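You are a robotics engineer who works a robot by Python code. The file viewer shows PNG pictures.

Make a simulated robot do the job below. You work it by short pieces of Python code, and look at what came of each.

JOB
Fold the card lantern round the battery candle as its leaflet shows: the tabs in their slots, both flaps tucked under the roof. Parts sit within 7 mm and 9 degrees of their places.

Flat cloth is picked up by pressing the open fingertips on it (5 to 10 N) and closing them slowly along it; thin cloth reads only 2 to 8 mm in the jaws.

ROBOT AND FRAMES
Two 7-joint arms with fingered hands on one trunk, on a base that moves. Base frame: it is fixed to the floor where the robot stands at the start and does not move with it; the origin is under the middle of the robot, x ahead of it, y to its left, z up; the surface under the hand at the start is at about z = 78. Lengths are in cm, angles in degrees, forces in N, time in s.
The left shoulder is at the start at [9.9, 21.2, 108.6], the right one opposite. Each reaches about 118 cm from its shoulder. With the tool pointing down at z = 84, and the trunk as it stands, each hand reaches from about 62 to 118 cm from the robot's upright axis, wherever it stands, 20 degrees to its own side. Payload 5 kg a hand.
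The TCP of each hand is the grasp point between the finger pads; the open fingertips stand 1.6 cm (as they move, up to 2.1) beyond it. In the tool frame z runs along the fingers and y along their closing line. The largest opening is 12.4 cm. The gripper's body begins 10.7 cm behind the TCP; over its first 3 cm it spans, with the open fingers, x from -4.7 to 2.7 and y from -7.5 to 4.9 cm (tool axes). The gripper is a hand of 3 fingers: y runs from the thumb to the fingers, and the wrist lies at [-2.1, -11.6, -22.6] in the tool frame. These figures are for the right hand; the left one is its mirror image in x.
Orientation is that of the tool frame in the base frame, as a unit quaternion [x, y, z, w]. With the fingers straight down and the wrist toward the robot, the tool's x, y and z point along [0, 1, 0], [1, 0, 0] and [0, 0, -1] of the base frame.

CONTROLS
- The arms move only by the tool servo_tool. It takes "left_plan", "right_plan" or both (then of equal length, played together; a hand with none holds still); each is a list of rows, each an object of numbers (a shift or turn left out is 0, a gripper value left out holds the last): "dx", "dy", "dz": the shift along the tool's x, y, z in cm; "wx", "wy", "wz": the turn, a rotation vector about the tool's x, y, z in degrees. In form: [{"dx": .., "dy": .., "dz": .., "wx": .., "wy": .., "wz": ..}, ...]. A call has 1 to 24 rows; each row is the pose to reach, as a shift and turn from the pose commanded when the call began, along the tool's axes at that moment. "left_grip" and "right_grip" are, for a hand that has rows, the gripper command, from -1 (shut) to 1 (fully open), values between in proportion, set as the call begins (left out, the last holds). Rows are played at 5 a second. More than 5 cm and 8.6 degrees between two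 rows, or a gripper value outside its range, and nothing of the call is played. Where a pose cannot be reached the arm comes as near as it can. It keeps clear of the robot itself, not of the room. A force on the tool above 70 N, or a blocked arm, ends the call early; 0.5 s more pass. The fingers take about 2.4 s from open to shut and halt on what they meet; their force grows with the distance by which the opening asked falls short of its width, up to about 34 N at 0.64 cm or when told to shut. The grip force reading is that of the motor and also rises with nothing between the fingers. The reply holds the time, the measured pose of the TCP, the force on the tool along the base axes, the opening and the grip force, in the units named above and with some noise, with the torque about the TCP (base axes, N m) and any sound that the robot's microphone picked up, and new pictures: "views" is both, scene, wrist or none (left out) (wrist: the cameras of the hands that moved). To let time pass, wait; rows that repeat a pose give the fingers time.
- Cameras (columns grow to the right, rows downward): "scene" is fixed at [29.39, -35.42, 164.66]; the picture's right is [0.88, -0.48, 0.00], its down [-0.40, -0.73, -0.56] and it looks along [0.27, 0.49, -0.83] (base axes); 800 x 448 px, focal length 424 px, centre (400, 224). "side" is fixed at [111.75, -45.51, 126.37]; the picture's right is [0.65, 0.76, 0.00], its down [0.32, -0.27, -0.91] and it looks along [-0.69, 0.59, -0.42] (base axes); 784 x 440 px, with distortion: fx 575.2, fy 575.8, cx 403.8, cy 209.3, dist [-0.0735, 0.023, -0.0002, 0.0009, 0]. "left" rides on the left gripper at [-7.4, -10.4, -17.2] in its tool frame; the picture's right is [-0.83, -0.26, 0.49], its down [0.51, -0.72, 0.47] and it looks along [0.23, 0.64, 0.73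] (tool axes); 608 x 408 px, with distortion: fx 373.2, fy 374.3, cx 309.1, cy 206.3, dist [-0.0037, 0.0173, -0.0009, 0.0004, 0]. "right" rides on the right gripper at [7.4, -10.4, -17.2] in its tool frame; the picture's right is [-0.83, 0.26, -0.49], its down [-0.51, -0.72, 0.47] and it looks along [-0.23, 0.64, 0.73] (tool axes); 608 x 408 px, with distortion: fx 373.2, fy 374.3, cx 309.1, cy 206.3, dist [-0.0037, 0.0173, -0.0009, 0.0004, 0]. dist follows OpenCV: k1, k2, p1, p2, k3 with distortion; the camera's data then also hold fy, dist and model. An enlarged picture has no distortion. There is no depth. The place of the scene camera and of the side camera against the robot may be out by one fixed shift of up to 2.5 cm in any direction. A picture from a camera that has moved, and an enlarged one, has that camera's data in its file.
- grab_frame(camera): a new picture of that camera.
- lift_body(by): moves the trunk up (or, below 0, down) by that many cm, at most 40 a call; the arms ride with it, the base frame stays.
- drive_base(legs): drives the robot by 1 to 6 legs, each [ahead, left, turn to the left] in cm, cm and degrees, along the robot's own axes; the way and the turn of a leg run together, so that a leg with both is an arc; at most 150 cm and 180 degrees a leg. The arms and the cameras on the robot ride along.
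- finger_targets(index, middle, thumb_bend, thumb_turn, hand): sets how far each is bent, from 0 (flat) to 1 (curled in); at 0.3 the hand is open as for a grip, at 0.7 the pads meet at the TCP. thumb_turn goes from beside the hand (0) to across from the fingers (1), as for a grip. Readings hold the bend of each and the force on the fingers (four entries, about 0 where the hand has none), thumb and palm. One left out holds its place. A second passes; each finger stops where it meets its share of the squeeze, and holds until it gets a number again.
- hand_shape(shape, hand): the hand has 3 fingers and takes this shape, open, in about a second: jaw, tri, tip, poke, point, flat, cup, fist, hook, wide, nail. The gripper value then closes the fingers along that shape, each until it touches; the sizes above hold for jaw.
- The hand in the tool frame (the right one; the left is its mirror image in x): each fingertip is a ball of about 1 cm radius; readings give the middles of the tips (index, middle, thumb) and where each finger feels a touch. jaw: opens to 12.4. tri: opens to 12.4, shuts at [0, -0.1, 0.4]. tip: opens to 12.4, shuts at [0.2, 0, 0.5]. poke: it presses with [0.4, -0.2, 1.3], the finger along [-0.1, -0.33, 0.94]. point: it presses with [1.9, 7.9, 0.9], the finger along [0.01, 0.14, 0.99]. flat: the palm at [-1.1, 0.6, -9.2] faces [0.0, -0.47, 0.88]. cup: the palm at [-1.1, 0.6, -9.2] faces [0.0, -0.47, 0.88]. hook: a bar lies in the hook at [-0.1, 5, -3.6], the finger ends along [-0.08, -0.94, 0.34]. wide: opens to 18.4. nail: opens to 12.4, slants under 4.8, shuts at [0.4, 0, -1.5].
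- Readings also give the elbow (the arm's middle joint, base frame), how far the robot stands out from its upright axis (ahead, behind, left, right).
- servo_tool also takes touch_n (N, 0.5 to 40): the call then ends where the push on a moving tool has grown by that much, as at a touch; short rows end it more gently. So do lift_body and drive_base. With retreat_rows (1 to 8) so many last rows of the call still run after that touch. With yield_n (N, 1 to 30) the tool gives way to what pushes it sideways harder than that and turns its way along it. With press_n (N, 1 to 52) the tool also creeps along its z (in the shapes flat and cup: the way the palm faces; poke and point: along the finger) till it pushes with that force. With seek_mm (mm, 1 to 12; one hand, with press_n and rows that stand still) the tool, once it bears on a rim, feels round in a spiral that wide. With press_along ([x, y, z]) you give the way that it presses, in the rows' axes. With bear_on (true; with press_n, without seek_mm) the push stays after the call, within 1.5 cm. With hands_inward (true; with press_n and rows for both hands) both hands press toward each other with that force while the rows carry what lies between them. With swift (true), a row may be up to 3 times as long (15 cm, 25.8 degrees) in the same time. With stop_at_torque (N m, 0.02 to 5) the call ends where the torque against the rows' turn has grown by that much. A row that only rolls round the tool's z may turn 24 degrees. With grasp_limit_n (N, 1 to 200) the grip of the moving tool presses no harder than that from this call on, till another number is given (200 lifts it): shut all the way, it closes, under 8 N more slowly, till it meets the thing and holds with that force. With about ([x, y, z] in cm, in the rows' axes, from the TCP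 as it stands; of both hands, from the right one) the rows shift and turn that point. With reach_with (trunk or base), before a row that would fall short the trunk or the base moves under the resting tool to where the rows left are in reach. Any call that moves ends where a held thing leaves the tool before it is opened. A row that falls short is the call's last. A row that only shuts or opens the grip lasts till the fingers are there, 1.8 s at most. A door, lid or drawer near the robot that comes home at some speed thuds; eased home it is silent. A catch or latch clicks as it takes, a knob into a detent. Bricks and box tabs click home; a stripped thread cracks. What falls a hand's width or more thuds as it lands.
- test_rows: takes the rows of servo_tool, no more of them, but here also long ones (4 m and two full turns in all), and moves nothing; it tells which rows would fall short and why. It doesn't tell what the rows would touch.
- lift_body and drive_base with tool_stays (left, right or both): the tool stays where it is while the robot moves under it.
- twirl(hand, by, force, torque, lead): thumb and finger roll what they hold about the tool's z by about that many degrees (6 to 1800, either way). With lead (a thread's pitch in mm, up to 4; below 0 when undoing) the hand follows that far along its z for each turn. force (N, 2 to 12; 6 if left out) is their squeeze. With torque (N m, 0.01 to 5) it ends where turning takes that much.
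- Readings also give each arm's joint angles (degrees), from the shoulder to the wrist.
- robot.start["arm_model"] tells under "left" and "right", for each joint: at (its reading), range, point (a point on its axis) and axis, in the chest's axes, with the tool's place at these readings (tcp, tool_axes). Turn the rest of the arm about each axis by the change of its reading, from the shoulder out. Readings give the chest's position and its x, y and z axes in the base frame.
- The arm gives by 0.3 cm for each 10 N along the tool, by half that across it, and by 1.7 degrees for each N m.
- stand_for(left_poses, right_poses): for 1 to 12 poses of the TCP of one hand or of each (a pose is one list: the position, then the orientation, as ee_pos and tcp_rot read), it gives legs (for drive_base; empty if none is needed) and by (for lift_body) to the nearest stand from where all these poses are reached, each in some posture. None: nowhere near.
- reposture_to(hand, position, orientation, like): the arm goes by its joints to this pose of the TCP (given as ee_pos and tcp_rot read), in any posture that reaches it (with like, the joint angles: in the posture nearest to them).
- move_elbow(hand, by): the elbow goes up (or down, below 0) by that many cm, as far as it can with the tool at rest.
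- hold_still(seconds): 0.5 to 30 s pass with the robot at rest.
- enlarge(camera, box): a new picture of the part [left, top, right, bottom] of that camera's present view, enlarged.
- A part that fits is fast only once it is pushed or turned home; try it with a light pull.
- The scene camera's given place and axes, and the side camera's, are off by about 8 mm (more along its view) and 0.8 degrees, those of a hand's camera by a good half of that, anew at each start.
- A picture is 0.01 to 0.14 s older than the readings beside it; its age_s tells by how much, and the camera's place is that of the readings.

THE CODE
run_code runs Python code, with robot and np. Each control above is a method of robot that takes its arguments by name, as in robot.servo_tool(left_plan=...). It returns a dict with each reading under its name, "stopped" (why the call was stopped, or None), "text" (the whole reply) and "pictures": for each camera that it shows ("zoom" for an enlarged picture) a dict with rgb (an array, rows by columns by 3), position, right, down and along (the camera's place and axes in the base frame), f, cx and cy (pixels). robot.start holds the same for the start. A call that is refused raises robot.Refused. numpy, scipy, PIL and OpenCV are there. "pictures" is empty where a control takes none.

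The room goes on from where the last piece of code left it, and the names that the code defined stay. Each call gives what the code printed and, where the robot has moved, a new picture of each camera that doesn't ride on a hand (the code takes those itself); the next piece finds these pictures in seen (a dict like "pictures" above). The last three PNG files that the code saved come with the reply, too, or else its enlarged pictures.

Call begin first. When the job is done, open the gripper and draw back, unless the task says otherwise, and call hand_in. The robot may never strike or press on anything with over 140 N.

Request:
begin()

```text
The code runs in /workdir/runs/start0.
time_s: 0.0
left_ee_pos: [67.23, 41.18, 108.53]
left_tcp_rot: [0.708, 0.707, 0.0, 0.0]
left_wrist_force: [0.0, 0.4, 0.3]
left_torque: [0.01, 0.01, 0.0]
left_gripper_width: 12.37
left_grip_force: 0.0
left_shape: jaw
left_bend: [0.3, 0.3, 0.3, 0.97]
left_finger forces: [0.0, 0.0, 0.1, 0.0, 0.0, 0.0]
left_fingertips: [[-0.89, 7.12, 0.44], [1.63, 7.18, 0.52], [0.04, -7.23, 0.22]]
left_joint angles: [91.1, 53.7, -8.7, 115.1, 61.9, -114.2, 27.6]
left_elbow: [35.65, 59.48, 94.56]
right_ee_pos: [68.51, -19.99, 106.46]
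right_tcp_rot: [0.707, 0.707, 0.001, 0.0]
right_wrist_force: [-0.2, -0.7, -1.5]
right_torque: [-0.01, -0.02, 0.04]
right_gripper_width: 12.37
right_grip_force: 0.1
right_shape: jaw
right_bend: [0.3, 0.3, 0.3, 0.97]
right_finger forces: [0.0, 0.0, 0.0, 0.1, 0.0, 0.1]
right_fingertips: [[0.89, 7.07, 0.42], [-1.63, 7.19, 0.54], [0.01, -7.2, 0.21]]
right_joint angles: [112.8, 48.6, -44.4, 121.6, -115.4, 108.0, -124.1]
right_elbow: [43.01, -55.18, 103.16]
trunk travel left (down, up): [-27.5, 28.8]
robot x, y, heading: [0.1, 0.2, -0.2]
stands out: [78.1, 29.7, 69.0, 64.7]
chest position: [8.22, 0.01, 109.77]
chest axes: [[0.8074, 0.0, -0.59], [0.0, 1.0, 0.0], [0.59, 0.0, 0.8074]]
at 0 s; pictures: scene, side
```

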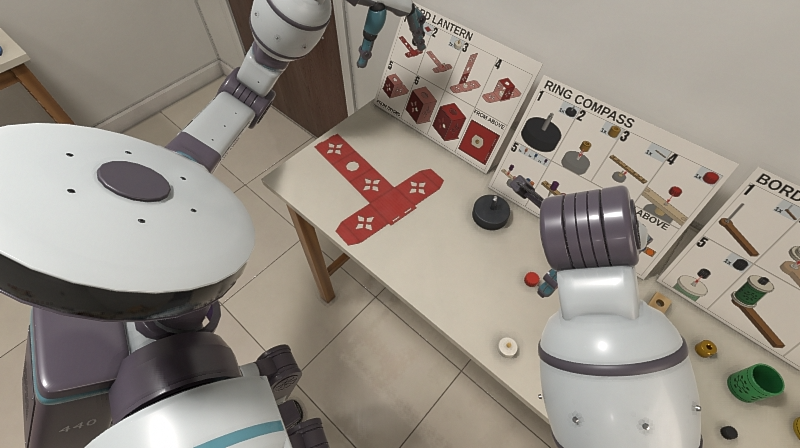

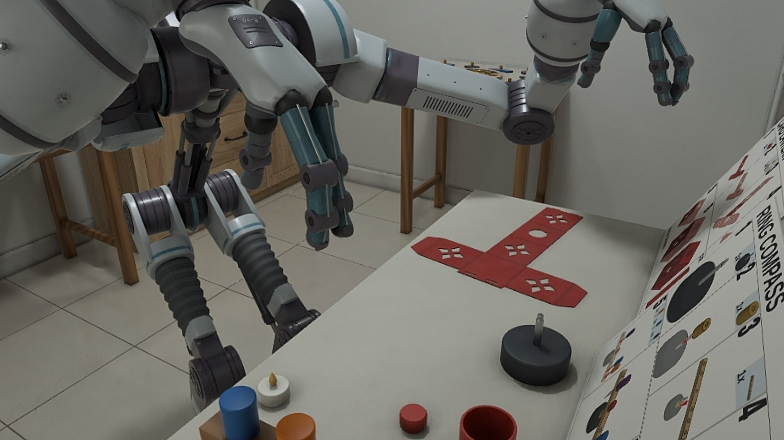

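```python
from PIL import Image
import json
def sv(p,name):
    Image.fromarray(p['rgb']).save(name)
r=robot.enlarge(camera='scene',box=[370,0,550,180]); sv(r['pictures']['zoom'],'a.png')
r=robot.enlarge(camera='scene',box=[300,120,460,260]); sv(r['pictures']['zoom'],'b.png')
r=robot.grab_frame(camera='left'); sv(r['pictures']['left'],'c.png')
print(r['text'])
print(robot.start.keys()); print(robot.start['arm_model'])
```

```text
taken
dict_keys(['stopped', 'text', 'time_s', 'left_ee_pos', 'left_tcp_rot', 'left_wrist_force', 'left_torque', 'left_gripper_width', 'left_grip_force', 'left_shape', 'left_bend', 'left_finger forces', 'left_fingertips', 'left_joint angles', 'left_elbow', 'right_ee_pos', 'right_tcp_rot', 'right_wrist_force', 'right_torque', 'right_gripper_width', 'right_grip_force', 'right_shape', 'right_bend', 'right_finger forces', 'right_fingertips', 'right_joint angles', 'right_elbow', 'trunk travel left (down, up)', 'robot x, y, heading', 'stands out', 'chest position', 'chest axes', 'pictures', 'arm_model'])
{'left': {'at': [91.14, 53.72, -8.69, 115.09, 61.92, -114.22, 27.64], 'range': [[-66.0, 170.0], [-23.0, 147.0], [-147.0, 147.0], [2.0, 144.0], [-164.0, 164.0], [-115.0, 115.0], [-172.0, 172.0]], 'point': [[2.0, 12.79, 0.0], [2.0, 21.17, 0.0], [10.49, 32.74, 0.17], [30.67, 59.42, 4.12], [30.51, 55.93, 18.28], [25.75, 43.23, 45.07], [31.02, 43.23, 43.47]], 'axis': [[0.0, -1.0, 0.0], [-0.0198, 0.0, 0.9998], [-0.5916, -0.8062, -0.0117], [0.7998, -0.5849, -0.1352], [0.1584, 0.4228, -0.8923], [-0.1344, -0.886, -0.4437], [-0.9571, 0.0, 0.2899]], 'slides': [False, False, False, False, False, False, False], 'tcp': [48.41, 41.1, 33.69], 'tool_axes': [[0.0, 1.0, -0.0003], [0.8075, 0.0002, 0.5899], [0.5899, -0.0002, -0.8075]]}, 'right': {'at': [112.78, 48.61, -44.42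, 121.59, -115.41, 108.05, -124.13], 'range': [[-66.0, 170.0], [-23.0, 147.0], [-147.0, 147.0], [2.0, 144.0], [-164.0, 164.0], [-115.0, 115.0], [-172.0, 172.0]], 'point': [[2.0, -12.8, 0.0], [2.0, -21.17, 0.0], [10.75, -31.94, 3.67], [31.91, -55.4, 15.34], [32.15, -45.7, 26.22], [27.87, -22.07, 44.24], [33.14, -22.07, 42.66]], 'axis': [[0.0, -1.0, 0.0], [0.3872, 0.0, -0.922], [0.6096, -0.7502, 0.256], [-0.765, -0.4722, 0.4378], [-0.1425, 0.7871, 0.6001], [-0.2389, 0.561, -0.7926], [0.9574, -0.0002, -0.2887]], 'slides': [False, False, False, False, False, False, False], 'tcp': [50.54, -19.94, 32.89], 'tool_axes': [[0.0002, 1.0, -0.0001], [0.8068, -0.0001, 0.5909], [0.5909, -0.0002, -0.8068]]}}
at 0 s; pictures: a.png, b.png, c.png
```

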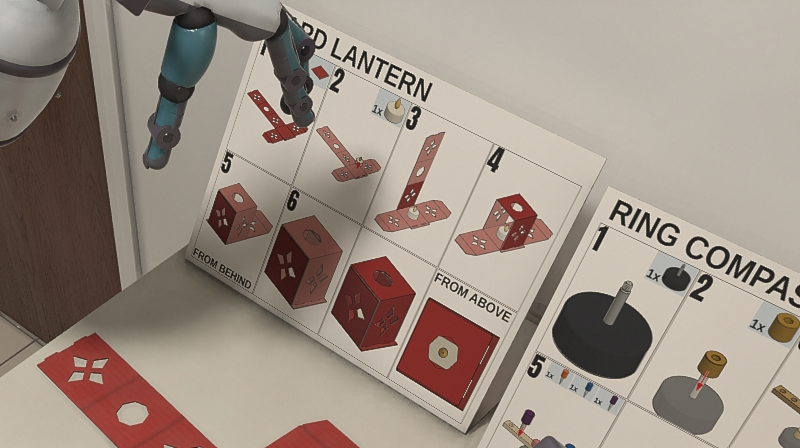

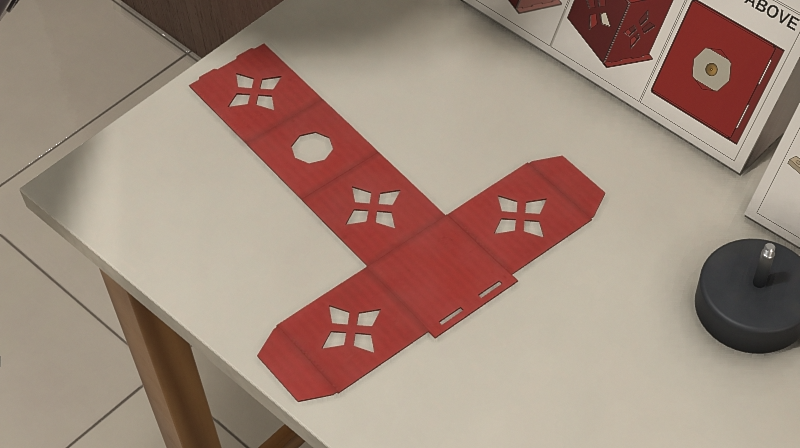

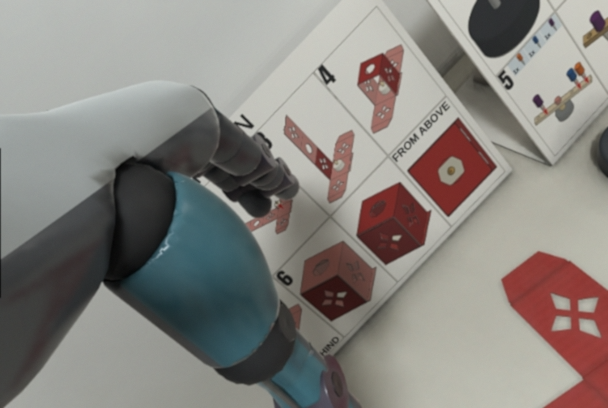

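```python
r=robot.enlarge(camera='scene',box=[440,45,540,115]); sv(r['pictures']['zoom'],'a.png')
r=robot.enlarge(camera='scene',box=[375,60,475,150]); sv(r['pictures']['zoom'],'b.png')
r=robot.enlarge(camera='left',box=[270,20,520,330]); sv(r['pictures']['zoom'],'c.png')
print({k:v for k,v in r['pictures']['zoom'].items() if k!='rgb'})
```

```text
{'position': array([ 56.79,  33.62, 125.63]), 'right': array([-0.2613, -0.8295, -0.4937]), 'down': array([-0.7222,  0.5074, -0.4701]), 'along': array([ 0.6404,  0.2337, -0.7316]), 'f': 494.7, 'cx': 200.2, 'cy': 245.8, 'age_s': 0.027}
at 0 s; pictures: a.png, b.png, c.png
```

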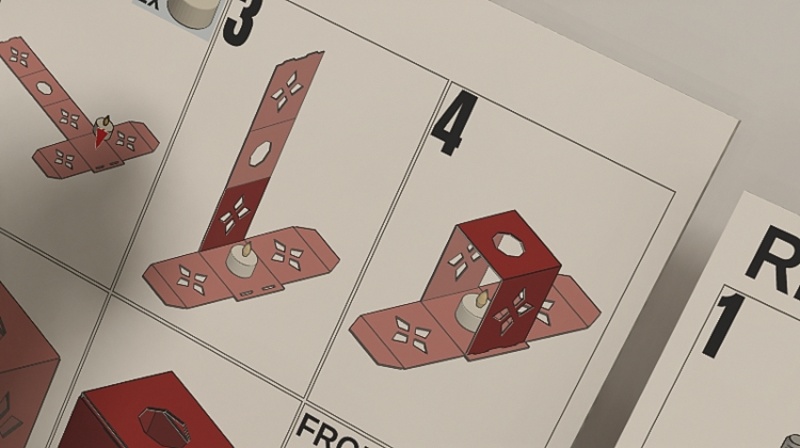

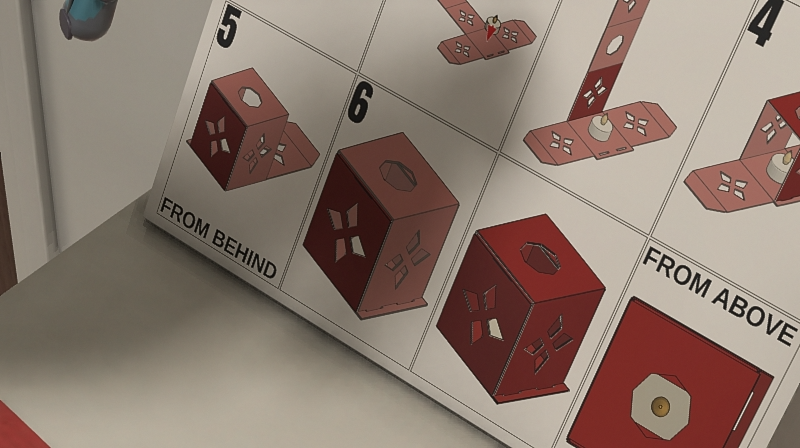

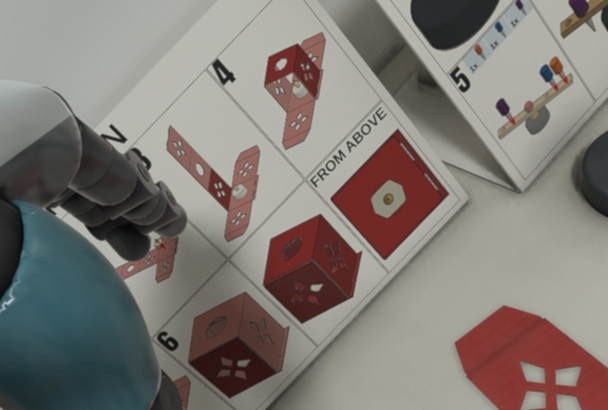

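```python
import cv2
from scipy.spatial.transform import Rotation as Rot
np.set_printoptions(precision=2,suppress=True,linewidth=160)
def ray(p,u,v):
    f=p['f']; fy=p.get('fy',f)
    if p.get('dist') is not None and np.any(p['dist']):
        K=np.array([[f,0,p['cx']],[0,fy,p['cy']],[0,0,1.]])
        x,y=cv2.undistortPoints(np.array([[[u,v]]],float),K,np.array(p['dist'],float))[0,0]
    else:
        x=(u-p['cx'])/f; y=(v-p['cy'])/fy
    d=x*np.array(p['right'])+y*np.array(p['down'])+np.array(p['along'])
    return np.array(p['position'],float),d/np.linalg.norm(d)
def onz(p,u,v,z=78.):
    o,d=ray(p,u,v); return o+d*(z-o[2])/d[2]
def proj(p,X):
    X=np.atleast_2d(np.array(X,float))-np.array(p['position'])
    Mx=np.array([p['right'],p['down'],p['along']])
    c=X@np.linalg.inv(Mx)
    x=c[:,0]/c[:,2];y=c[:,1]/c[:,2]
    if p.get('dist') is not None:
        k1,k2,p1,p2,k3=p['dist']; r2=x*x+y*y; g=1+k1*r2+k2*r2**2+k3*r2**3
        x,y=x*g+2*p1*x*y+p2*(r2+2*x*x), y*g+p1*(r2+2*y*y)+2*p2*x*y
    return np.stack([p['f']*x+p['cx'],p.get('fy',p['f'])*y+p['cy']],1)
def tri(obs):
    A=np.zeros((3,3));b=np.zeros(3)
    for p,u,v in obs:
        o,d=ray(p,u,v);M=np.eye(3)-np.outer(d,d);A+=M;b+=M@o
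    X=np.linalg.solve(A,b)
    return X,[float(np.linalg.norm(np.cross(X-ray(*o)[0],ray(*o)[1]))) for o in obs]
def zoom(cam,box,name=None):
    p=robot.enlarge(camera=cam,box=box)['pictures']['zoom']
    if name: sv(p,name)
    return p
zs=zoom('scene',[300,120,460,260],'a.png')
zd=zoom('side',[400,195,600,315],'b.png')
print({k:v for k,v in zs.items() if k!='rgb'})
pts={'stripL':(190,87),'stripR':(267,44),'c_backL':(367,266),'c_backR':(447,215),'lipL':(436,337),'lipR':(517,281),'flapN1':(258,355),'flapN2':(299,401),'flapF1':(563,156),'flapF2':(605,193),'hole':(312,148),'fold1L':(304,197),'fold1R':(381,151),'fold2L':(244,139),'fold2R':(321,97),'wallN1':(277,324),'wallN2':(341,393),'wallF1':(529,162),'wallF2':(593,218)}
for k,(u,v) in pts.items(): print(k,onz(zs,u,v))
print('candle',onz(robot.start['pictures']['scene'],508,347,79.5))
```

```text
{'position': array([ 29.39, -35.42, 164.66]), 'right': array([ 0.88, -0.48,  0.  ]), 'down': array([-0.4 , -0.73, -0.56]), 'along': array([ 0.27,  0.49, -0.83]), 'f': 1358.5, 'cx': 464.0, 'cy': 332.8, 'age_s': 0.055}
stripL [49.04 50.2  78.  ]
stripR [57.14 51.81 78.  ]
c_backL [53.89 25.19 78.  ]
c_backR [61.95 26.7  78.  ]
lipL [55.5  16.54 78.  ]
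lipR [63.62 18.16 78.  ]
flapN1 [42.84 21.61 78.  ]
flapN2 [43.85 16.39 78.  ]
flapF1 [73.56 27.6  78.  ]
flapF2 [74.51 22.46 78.  ]
hole [55.38 38.61 78.  ]
fold1L [52.51 34.06 78.  ]
fold1R [60.35 35.49 78.  ]
fold2L [50.74 42.32 78.  ]
fold2R [58.59 43.59 78.  ]
wallN1 [45.3  23.53 78.  ]
wallN2 [46.9  15.52 78.  ]
wallF1 [70.71 28.4  78.  ]
wallF2 [72.24 20.68 78.  ]
candle [ 61.77 -21.9   79.5 ]
at 0 s; pictures: a.png, b.png
```

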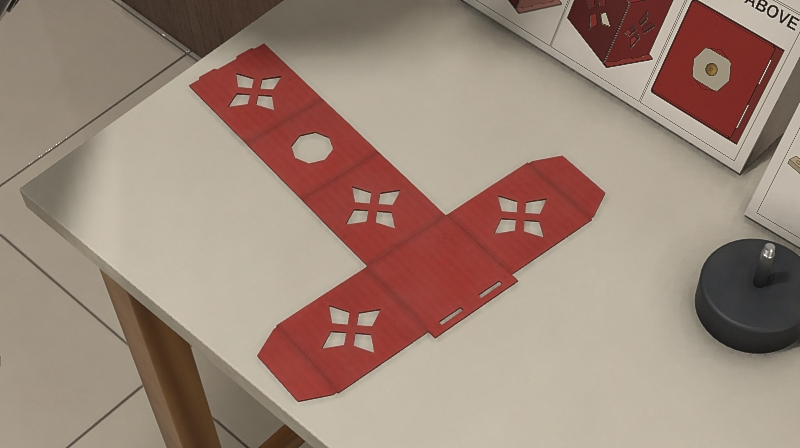

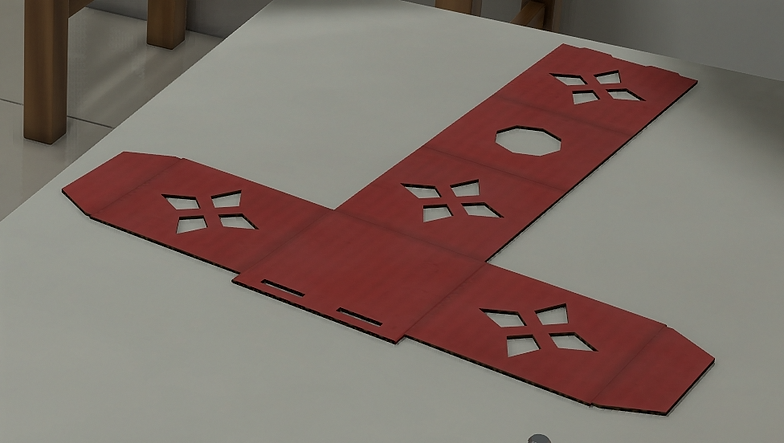

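```python
z1=zoom('side',[450,250,530,295],'a.png')
z2=zoom('side',[520,200,600,245],'b.png')
z3=zoom('side',[520,268,600,313],'c.png')
```

```text
at 0 s; pictures: a.png, b.png, c.png
```

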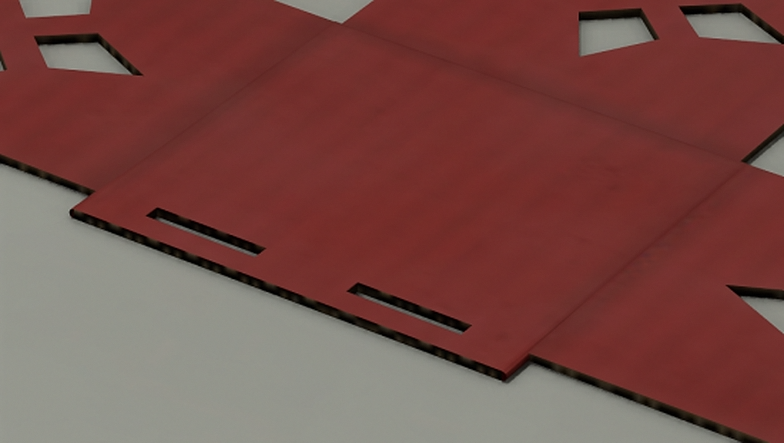

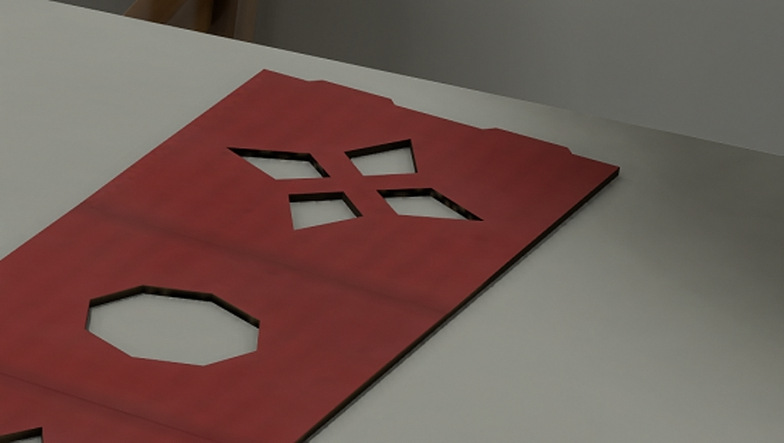

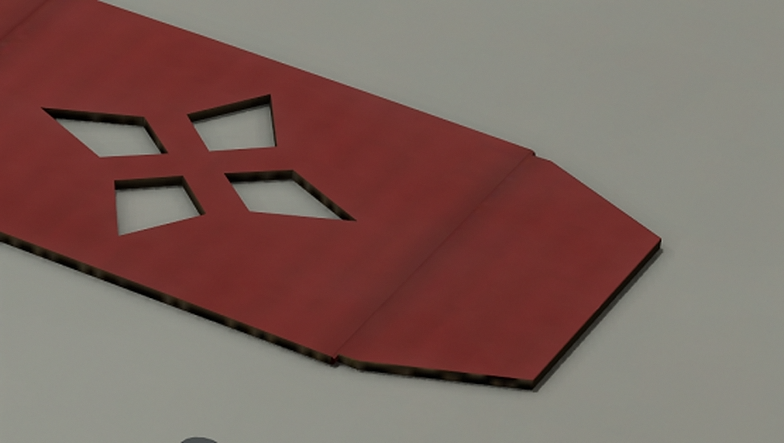

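```python
S=robot.start['pictures']['scene']; D=robot.start['pictures']['side']
print({k:v for k,v in D.items() if k!='rgb'})
for k,(u,v) in {'corner':(20,188),'leftedge':(280,3),'nearedge':(330,445)}.items(): print(k,onz(zs,u,v))
for k,(u,v) in {'near2':(545,415),'leafL':(374,103),'leafR':(473,171),'leaf2L':(489,186),'black':(491,218),'red':(532,281)}.items(): print(k,onz(S,u,v))
for k,(u,v) in {'corner':(474,190),'leftedge':(664,229),'nearedge':(170,438),'candle':(274,398)}.items(): print('side',k,onz(D,u,v))
for k,(u,v) in {'stripL':(561,44),'stripR':(697,80),'c_backL':(335,210),'c_backR':(487,263),'lipL':(232,280),'lipR':(397,341),'flapN1':(125,152),'flapN2':(62,190),'flapF1':(714,359),'flapF2':(666,412)}.items(): print('side',k,onz(zd,u,v,78.2))
r=robot.hand_shape(shape='nail',hand='right'); print(r['text'])
zoom('side',[200,80,440,270],'a.png')
r=robot.servo_tool(right_plan=[{}]*6,right_grip=-0.5,views='wrist'); print(r['text'])
zoom('side',[200,80,440,270],'b.png'); sv(r['pictures']['right'],'c.png')
```

```text
{'position': array([111.75, -45.51, 126.37]), 'right': array([0.65, 0.76, 0.  ]), 'down': array([ 0.32, -0.27, -0.91]), 'along': array([-0.69,  0.59, -0.42]), 'f': 575.2, 'cx': 403.8, 'cy': 209.3, 'fy': 575.8, 'dist': array([-0.07,  0.02, -0.  ,  0.  ,  0.  ]), 'model': 'radial', 'age_s': 0.085}
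corner [32.28 46.28 78.  ]
leftedge [60.37 56.11 78.  ]
nearedge [44.25 11.9  78.  ]
near2 [ 60.61 -35.5   78.  ]
leafL [72.07 58.69 78.  ]
leafR [83.06 21.46 78.  ]
leaf2L [83.81 15.14 78.  ]
black [78.27  6.53 78.  ]
red [ 76.21 -12.12  78.  ]
side corner [34.54 41.54 78.  ]
side leftedge [71.24 54.89 78.  ]
side nearedge [ 60.66 -35.13  78.  ]
side candle [ 62.5  -23.21  78.  ]
side stripL [50.62 45.8  78.2 ]
side stripR [58.17 47.45 78.2 ]
side c_backL [55.13 22.14 78.2 ]
side c_backR [62.91 23.61 78.2 ]
side lipL [56.44 13.88 78.2 ]
side lipR [64.5  15.55 78.2 ]
side flapN1 [44.32 18.72 78.2 ]
side flapN2 [45.24 13.73 78.2 ]
side flapF1 [74.03 24.46 78.2 ]
side flapF2 [74.95 19.63 78.2 ]
time_s: 0.9
left_ee_pos: [67.23, 41.18, 108.53]
left_tcp_rot: [0.708, 0.707, 0.0, 0.0]
left_wrist_force: [0.2, -0.9, 0.1]
left_torque: [-0.04, -0.01, 0.02]
left_gripper_width: 12.37
left_grip_force: 0.1
left_shape: jaw
left_bend: [0.3, 0.3, 0.3, 0.97]
left_finger forces: [0.0, 0.0, 0.0, 0.0, 0.1, 0.0]
left_fingertips: [[-0.89, 7.12, 0.44], [1.63, 7.18, 0.52], [0.04, -7.23, 0.22]]
left_joint angles: [91.1, 53.7, -8.7, 115.1, 61.9, -114.2, 27.6]
left_elbow: [35.65, 59.48, 94.56]
right_ee_pos: [68.51, -19.99, 106.46]
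right_tcp_rot: [0.707, 0.707, 0.001, 0.0]
right_wrist_force: [-0.2, -0.1, -0.4]
right_torque: [0.01, 0.01, 0.01]
right_gripper_width: 11.89
right_grip_force: 0.2
right_shape: nail
right_bend: [0.32, 0.9, 0.3, 0.97]
right_finger forces: [0.0, 0.0, 0.0, 0.0, 0.0, 0.0]
right_fingertips: [[0.04, 6.69, 0.31], [-1.38, -0.45, -4.99], [0.01, -7.2, 0.21]]
right_joint angles: [112.8, 48.6, -44.4, 121.6, -115.4, 108.1, -124.1]
right_elbow: [43.01, -55.18, 103.16]
trunk travel left (down, up): [-27.5, 28.8]
robot x, y, heading: [0.1, 0.2, -0.2]
stands out: [76.8, 29.7, 69.0, 64.7]
chest position: [8.22, 0.01, 109.77]
chest axes: [[0.8074, 0.0, -0.59], [0.0, 1.0, 0.0], [0.59, 0.0, 0.8074]]
time_s: 4.2
left_ee_pos: [67.23, 41.18, 108.53]
left_tcp_rot: [0.708, 0.707, 0.0, 0.0]
left_wrist_force: [-0.2, -0.2, 0.2]
left_mean force: [-0.07, 0.06, 0.0]
left_torque: [0.0, 0.0, 0.0]
left_gripper_width: 12.37
left_grip_force: 0.1
left_shape: jaw
left_bend: [0.3, 0.3, 0.3, 0.97]
left_finger forces: [0.0, 0.0, 0.0, 0.0, 0.0, 0.1]
left_fingertips: [[-0.89, 7.12, 0.44], [1.63, 7.18, 0.52], [0.04, -7.23, 0.22]]
left_joint angles: [91.1, 53.7, -8.7, 115.1, 61.9, -114.2, 27.6]
left_elbow: [35.65, 59.48, 94.56]
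right_ee_pos: [68.51, -19.99, 106.45]
right_tcp_rot: [0.707, 0.707, 0.001, 0.0]
right_wrist_force: [-0.4, 0.4, -0.6]
right_mean force: [0.06, -0.14, -0.09]
right_torque: [0.0, 0.01, -0.04]
right_gripper_width: 3.22
right_grip_force: 0.1
right_shape: nail
right_bend: [0.71, 0.93, 0.5, 1.0]
right_finger forces: [0.0, 0.1, 0.1, 0.0, 0.0, 0.0]
right_fingertips: [[0.43, 2.62, -1.51], [-1.33, -0.41, -5.46], [0.19, -2.6, -1.68]]
right_joint angles: [112.8, 48.6, -44.4, 121.6, -115.4, 108.0, -124.1]
right_elbow: [43.01, -55.18, 103.16]
right joints allow a turn about the tool's z of: [300.0, -40.0]
trunk travel left (down, up): [-27.5, 28.8]
robot x, y, heading: [0.1, 0.2, -0.2]
stands out: [76.8, 29.7, 69.0, 64.7]
chest position: [8.22, 0.01, 109.77]
chest axes: [[0.8074, 0.0, -0.59], [0.0, 1.0, 0.0], [0.59, 0.0, 0.8074]]
at 4 s; pictures: scene, side, a.png, b.png, c.png
```

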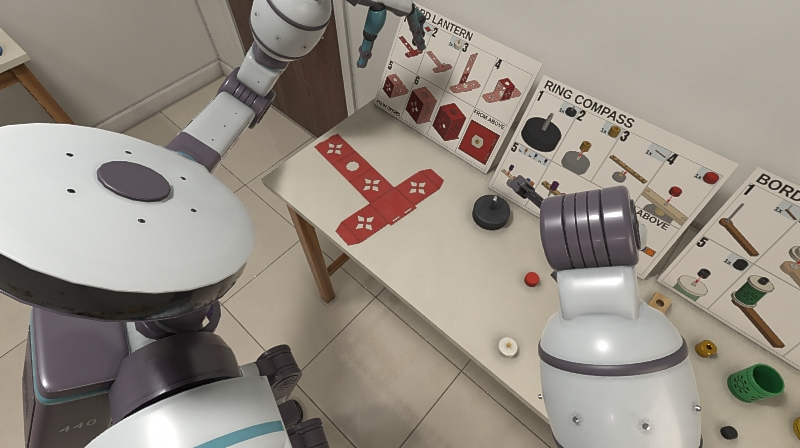

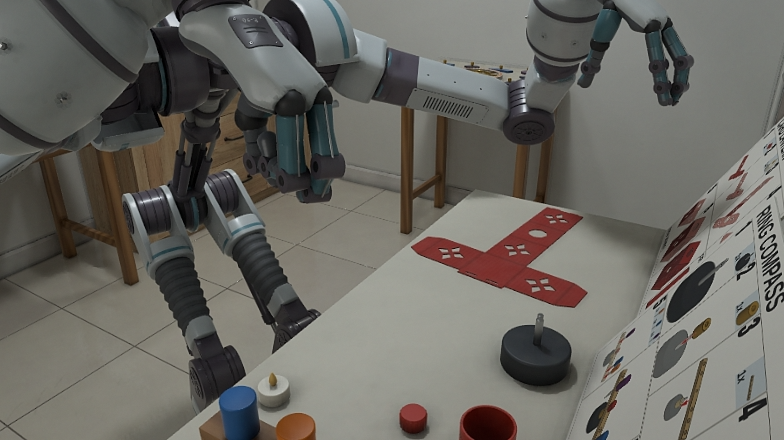

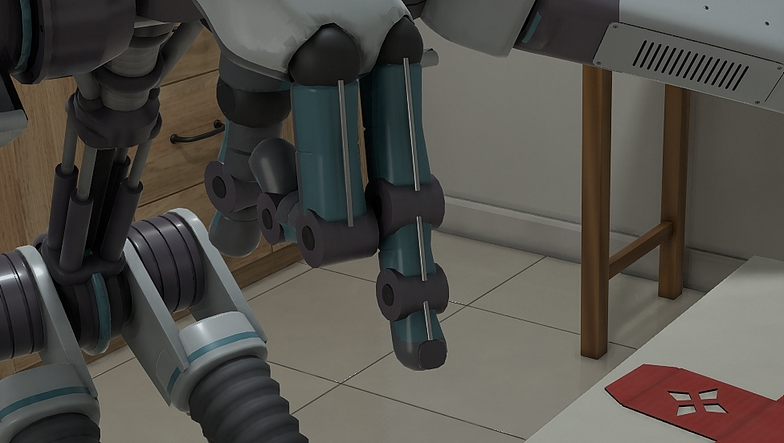

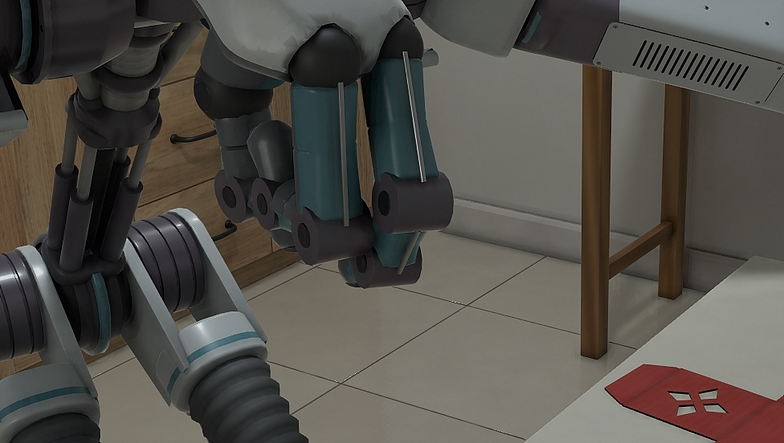

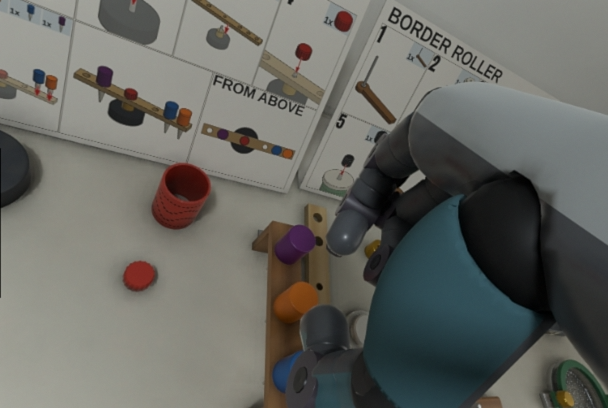

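```python
ST={'r':r}
def upd(r):
    if 'left_ee_pos' in r: ST['r']=r
    return r
def pose(h):
    r=ST['r']; return np.array(r[h+'_ee_pos'],float),Rot.from_quat(r[h+'_tcp_rot'])
def Rz(a): return Rot.from_euler('z',a,degrees=True)
def Rax(ax,a):
    ax=np.array(ax,float); return Rot.from_rotvec(ax/np.linalg.norm(ax)*np.radians(a))
R0=Rot.from_matrix(np.array([[0,1,0],[1,0,0],[0,0,-1.]]).T)
def Rdown(yaw): return Rz(yaw)*R0
def row(p0,Q0,p,Q):
    d=Q0.inv().apply(np.array(p,float)-p0); w=np.degrees((Q0.inv()*Q).as_rotvec())
    return dict(dx=float(d[0]),dy=float(d[1]),dz=float(d[2]),wx=float(w[0]),wy=float(w[1]),wz=float(w[2]))
def interp(p0,Q0,p,Q,step=3.,astep=6.,n=None):
    p=np.array(p,float); rv=(Q*Q0.inv()).as_rotvec()
    if n is None: n=int(max(1,np.ceil(np.linalg.norm(p-p0)/step),np.ceil(np.degrees(np.linalg.norm(rv))/astep)))
    return [(p0+(p-p0)*k/n,Rot.from_rotvec(rv*k/n)*Q0) for k in range(1,n+1)]
def brief(r,hs=('left','right')):
    s='t=%.1f stopped=%s'%(r['time_s'],r['stopped'])
    for h in hs:
        s+='\n %s pos %s F %s T %s w %.2f g %.1f ff %s'%(h[0],np.array(r[h+'_ee_pos']),np.array(r.get(h+'_mean force',r[h+'_wrist_force'])),np.array(r[h+'_torque']),r[h+'_gripper_width'],r[h+'_grip_force'],r[h+'_finger forces'])
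    known=set(robot.start.keys())
    for l in r['text'].split('\n'):
        k=l.split(':')[0]
        if k not in known and 'mean force' not in k and 'joints allow' not in k: s+='\n  ! '+l
    print(s)
def play(h,poses,quiet=False,**kw):
    r=None
    while poses:
        p0,Q0=pose(h); ch=poses[:22]; poses=poses[22:]
        r=upd(robot.servo_tool(**{h+'_plan':[row(p0,Q0,*x) for x in ch]},**kw))
        if r['stopped']: break
    if not quiet: brief(r,(h,))
    return r
def move(h,p=None,Q=None,step=3.,astep=6.,grip=None,hold=0,**kw):
    p0,Q0=pose(h)
    if p is None: p=p0
    if Q is None: Q=Q0
    ps=interp(p0,Q0,p,Q,step,astep); ps+= [ps[-1]]*hold
    if grip is not None: kw[h+'_grip']=grip
    return play(h,ps,**kw)
def test(h,p,Q):
    p0,Q0=pose(h)
    return robot.test_rows(**{h+'_plan':[row(p0,Q0,p,Q)]})['text']
def frame(c,name=None):
    p=robot.grab_frame(camera=c)['pictures'][c]
    if name: sv(p,name)
    return p
def tips(h):
    p,Q=pose(h); return p+Q.apply(np.array(ST['r'][h+'_fingertips']))
upd(robot.hand_shape(shape='tip',hand='right'))
move('right',[60,-26,100],Rdown(0),grip=1)
pc1=frame('right','a.png')
print(test('left',[50,33,100],Rdown(0)))
print(test('left',[58,36,100],Rdown(0)))
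zoom('scene',[460,300,620,400],'b.png')
```

```text
t=6.7 stopped=None
 r pos [ 59.77 -25.95 100.06] F [-0.2  0.2  0.6] T [-0.01 -0.03 -0.02] w 12.02 g 0.0 ff [0.0, 0.1, 0.0, 0.0, 0.1, 0.0]
left hand would fall short: row 1 (row 1: joint 4 at its end (1 is at the shoulder); short by 0.9 cm and 0.0 degrees; the last pose is in reach with the trunk moved by -5.0 cm; with reach_with the robot looks for a place from which the rows are in reach)
left fingertips at the last pose, as now bent (base frame): [[57.2, 32.0, 99.5], [57.1, 34.5, 99.4], [42.9, 32.9, 99.7]]
every row is in reach
left fingertips at the last pose, as now bent (base frame): [[65.2, 35.0, 99.5], [65.1, 37.5, 99.4], [50.9, 35.9, 99.7]]
at 7 s; pictures: scene, side, a.png, b.png
```

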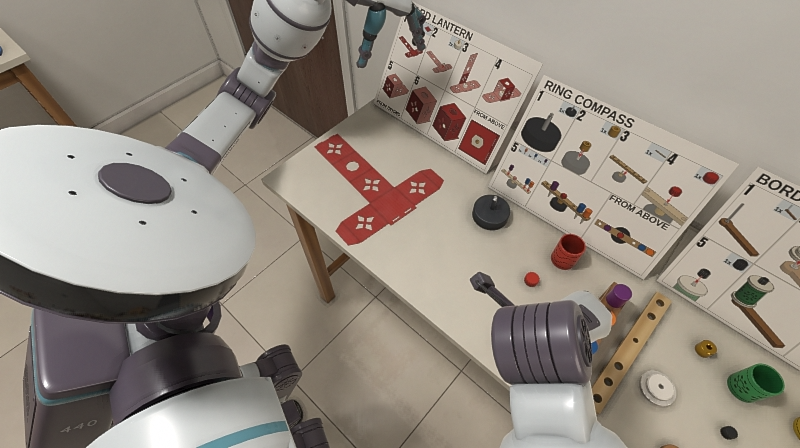

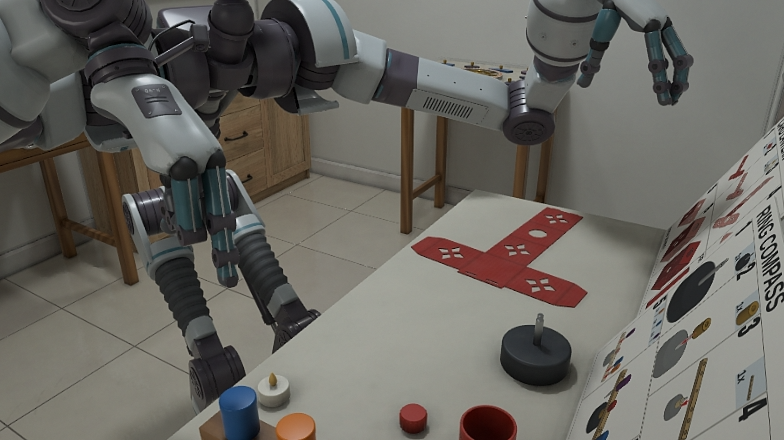

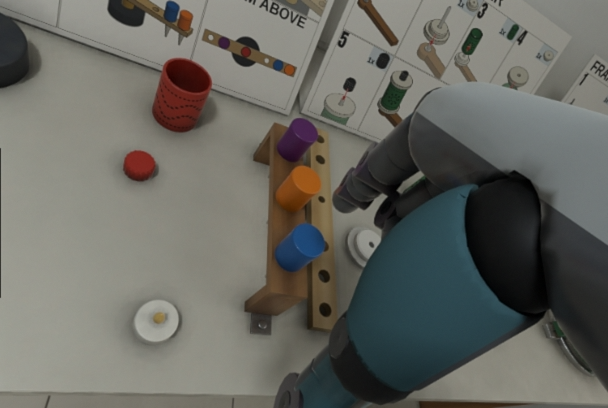

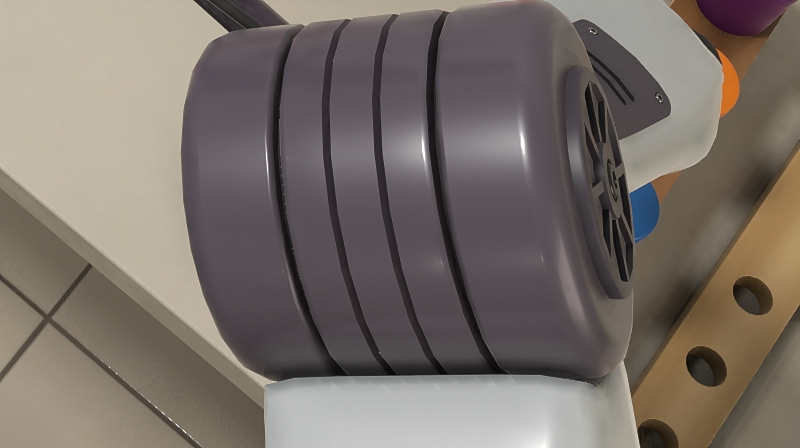

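```python
r=upd(robot.drive_base(legs=[[-12,-4,0],[0,0,19.3]])); print(r['text'])
frame('right','a.png');frame('left','b.png')
```

```text
time_s: 9.4
left_ee_pos: [37.75, 57.26, 108.42]
left_tcp_rot: [0.576, 0.817, 0.0, 0.0]
left_wrist_force: [0.0, 0.0, 0.0]
left_torque: [-0.01, 0.02, 0.0]
left_gripper_width: 12.39
left_grip_force: 0.1
left_shape: jaw
left_bend: [0.3, 0.3, 0.3, 0.97]
left_finger forces: [0.1, 0.0, 0.0, 0.0, 0.0, 0.0]
left_fingertips: [[-0.89, 7.12, 0.44], [1.63, 7.18, 0.52], [0.04, -7.23, 0.22]]
left_joint angles: [91.5, 53.7, -8.7, 115.0, 62.0, -114.4, 27.7]
left_elbow: [1.8, 63.94, 94.95]
right_ee_pos: [53.01, -8.46, 100.15]
right_tcp_rot: [0.578, 0.816, 0.0, 0.001]
right_wrist_force: [0.5, 0.1, -0.1]
right_torque: [0.01, 0.03, 0.01]
right_gripper_width: 12.02
right_grip_force: 0.1
right_shape: tip
right_bend: [0.31, 0.93, 0.12, 0.98]
right_finger forces: [0.1, 0.0, 0.0, 0.0, 0.1, 0.0]
right_fingertips: [[0.12, 7.03, 0.3], [-1.33, -0.41, -5.46], [0.02, -7.22, 0.14]]
right_joint angles: [109.0, 67.6, -47.5, 135.8, -109.4, 96.3, -120.2]
right_elbow: [37.98, -54.41, 104.61]
trunk travel left (down, up): [-27.3, 29.0]
robot x, y, heading: [-12.11, -3.92, 19.7]
stands out: [76.8, 29.7, 69.0, 73.2]
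chest position: [-4.09, -1.01, 109.66]
chest axes: [[0.7605, 0.2684, -0.5913], [-0.3331, 0.9429, -0.0004], [0.5575, 0.1973, 0.8064]]
at 9 s; pictures: scene, side, a.png, b.png
```

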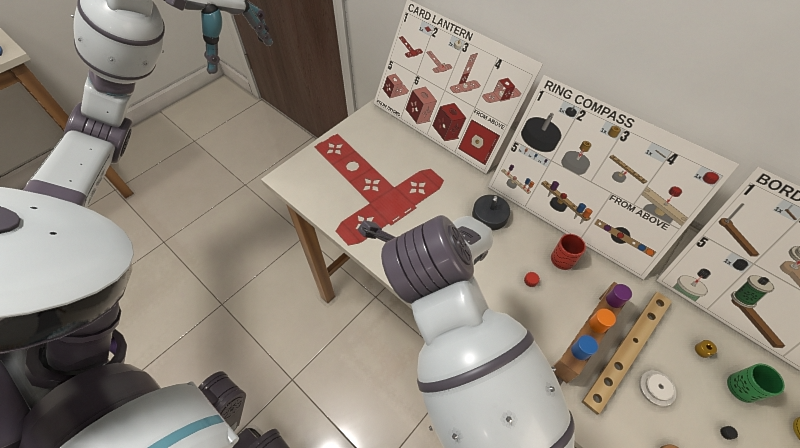

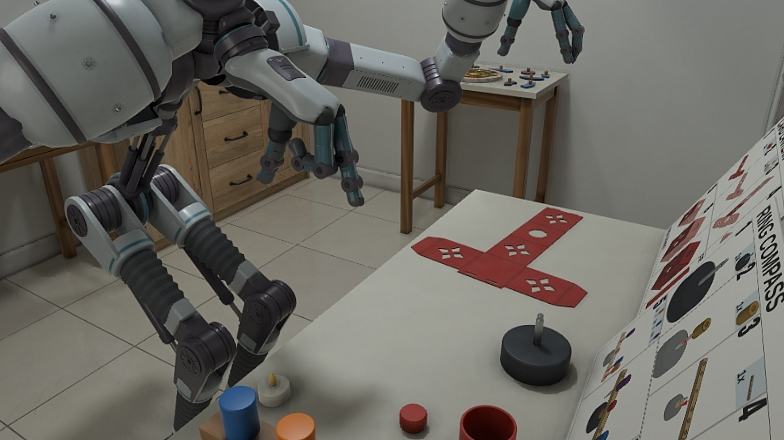

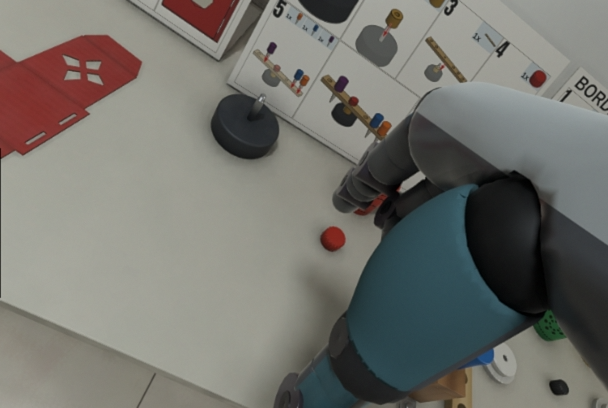

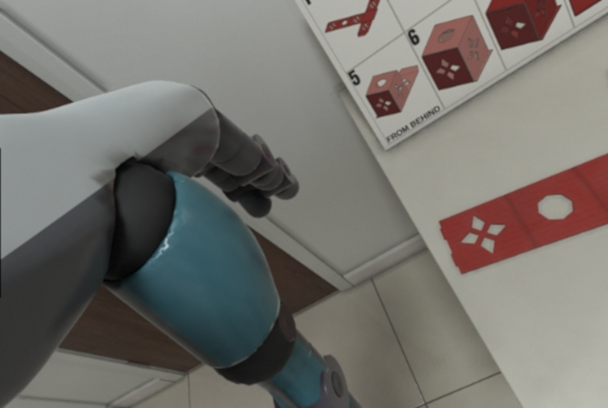

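```python
zoom('scene',[385,5,475,75],'a.png')
OBS=[]
upd(robot.hand_shape(shape='tip',hand='left'))
move('left',[42,42,102],Rdown(19.5)); OBS.append(('left',frame('left','b.png')))
move('right',[48,4,100],Rdown(19.5)); OBS.append(('right',frame('right','c.png')))
```

```text
t=12.0 stopped=None
 l pos [ 42.07  42.2  102.07] F [-0.4 -0.2  0. ] T [-0.01  0.01  0.01] w 11.88 g 0.1 ff [0.0, 0.0, 0.0, 0.0, 0.0, 0.0]
t=13.6 stopped=None
 r pos [ 48.01   4.07 100.03] F [ 1.  -0.4  0.7] T [ 0.   -0.02 -0.02] w 12.02 g 0.0 ff [0.0, 0.0, 0.1, 0.1, 0.0, 0.0]
at 14 s; pictures: scene, side, a.png, b.png, c.png
```

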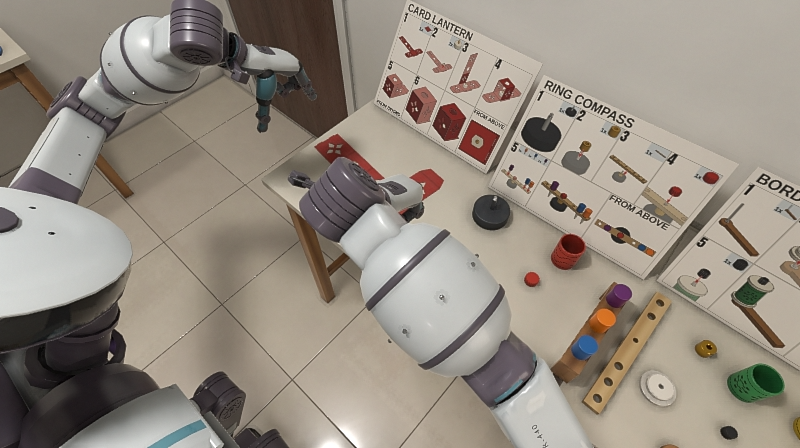

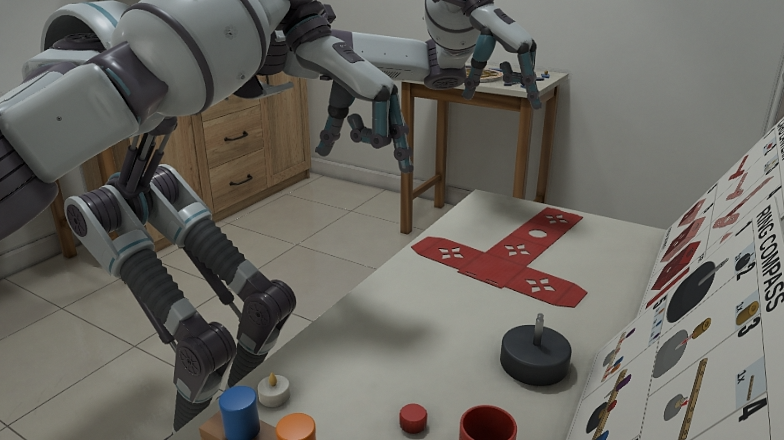

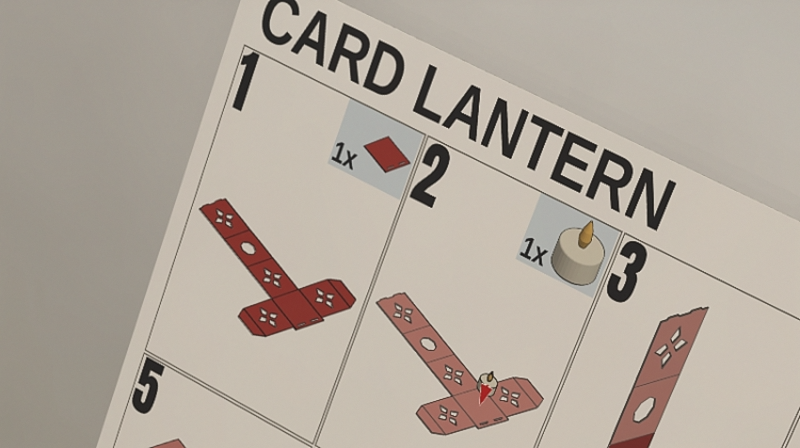

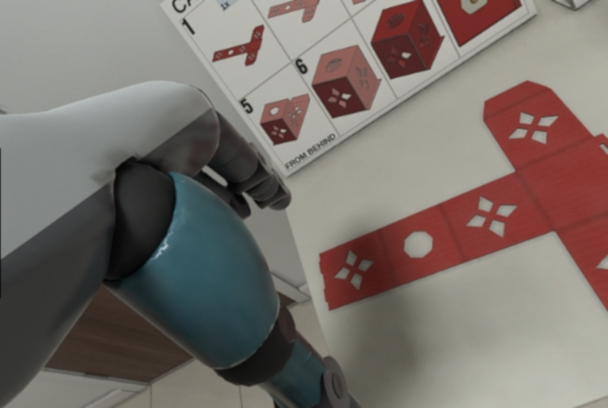

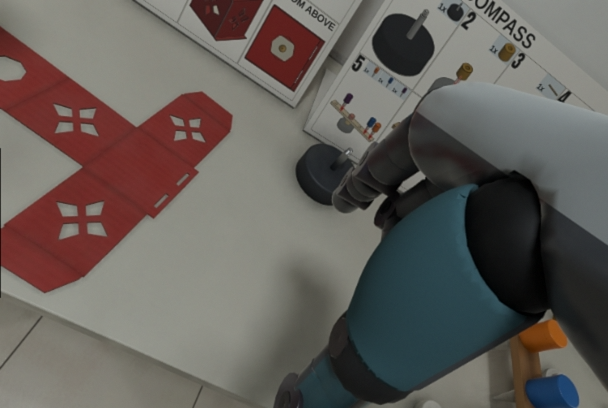

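```python
move('left',[35,55,106],Rdown(19.5),quiet=True)
for p,y in [([46,14,98],5),([52,14,96],-20),([55,12,104],35),([52,8,92],25)]:
    move('right',p,Rdown(y),hold=1); OBS.append(('right',frame('right')))
move('right',[58,0,86],Rdown(19.5),grip=-1,hold=5)
print(ST['r']['right_fingertips'])
r=move('right',[58,0,78.2],step=0.5,touch_n=2)
print(tips('right'))
r=upd(robot.hold_still(seconds=1)); brief(r); print(tips('right'))
move('right',[58,-5,95],grip=1)
Image.fromarray(np.vstack([np.hstack([OBS[2][1]['rgb'],OBS[3][1]['rgb']]),np.hstack([OBS[4][1]['rgb'],OBS[5][1]['rgb']])])).save('a.png')
```

```text
t=16.8 stopped=None
 r pos [46.2  13.82 98.14] F [-0.8  1.4  0.6] T [ 0.   -0.03  0.02] w 12.02 g 0.1 ff [0.0, 0.0, 0.1, 0.1, 0.0, 0.0]
t=18.5 stopped=None
 r pos [51.94 14.09 95.93] F [-1.1 -0.2  0.1] T [ 0.01 -0.01  0.  ] w 12.02 g 0.0 ff [0.1, 0.0, 0.1, 0.0, 0.1, 0.0]
t=21.1 stopped=None
 r pos [ 55.04  12.1  103.9 ] F [-0.6  0.6  0.6] T [-0.01 -0.02 -0.01] w 12.02 g 0.0 ff [0.0, 0.0, 0.0, 0.1, 0.0, 0.0]
t=22.8 stopped=None
 r pos [51.96  7.78 91.89] F [-0.2 -0.8 -0.1] T [ 0.    0.01 -0.02] w 12.02 g 0.0 ff [0.1, 0.0, 0.1, 0.0, 0.0, 0.0]
t=25.1 stopped=None
 r pos [57.86 -0.08 86.11] F [ 0.03 -0.05 -0.05] T [-0.02  0.02 -0.01] w 8.89 g 0.0 ff [0.0, 0.0, 0.1, 0.0, 0.0, 0.0]
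[[0.04, 4.11, 0.62], [-1.33, -0.41, -5.46], [-0.03, -6.81, 0.25]]
t=28.6 stopped=stopped in row 15 (right hand): the force on the tool changed by as much as was asked; the commanded pose now lies on the row's line, as far along as the tool got
 r pos [58.11  0.25 79.56] F [-0.5 -0.7  1.6] T [-0.01 -0.03  0.02] w 3.14 g 0.0 ff [0.6, 0.0, 0.0, 0.0, 0.0, 0.0]
  ! right_touch: [[0.73, 1.16, 1.58], -, -]
  ! stopped in row 15 (right hand): the force on the tool changed by as much as was asked; the commanded pose now lies on the row's line, as far along as the tool got
[[58.5   0.8  79.11]
 [58.15 -1.12 85.17]
 [53.33 -1.45 79.15]]
t=29.6 stopped=None
 l pos [ 34.92  54.64 105.88] F [ 0.17  0.09 -0.01] T [ 0.01  0.01 -0.05] w 11.88 g 0.0 ff [0.0, 0.1, 0.1, 0.0, 0.1, 0.0]
 r pos [58.09  0.25 79.56] F [-0.13 -0.19  0.82] T [-0.04  0.01 -0.01] w 0.59 g 0.0 ff [0.4, 0.1, 0.0, 0.0, 0.0, 0.0]
  ! right_touch: [[0.68, 1.05, 1.58], -, -]
[[58.48  0.8  79.11]
 [58.14 -1.11 85.17]
 [55.97 -0.61 79.21]]
t=31.4 stopped=None
 r pos [57.95 -4.99 95.12] F [-0.3  0.1  0. ] T [-0.01  0.02  0.02] w 10.83 g 0.0 ff [0.0, 0.0, 0.0, 0.0, 0.0, 0.0]
at 31 s; pictures: scene, side, a.png
```

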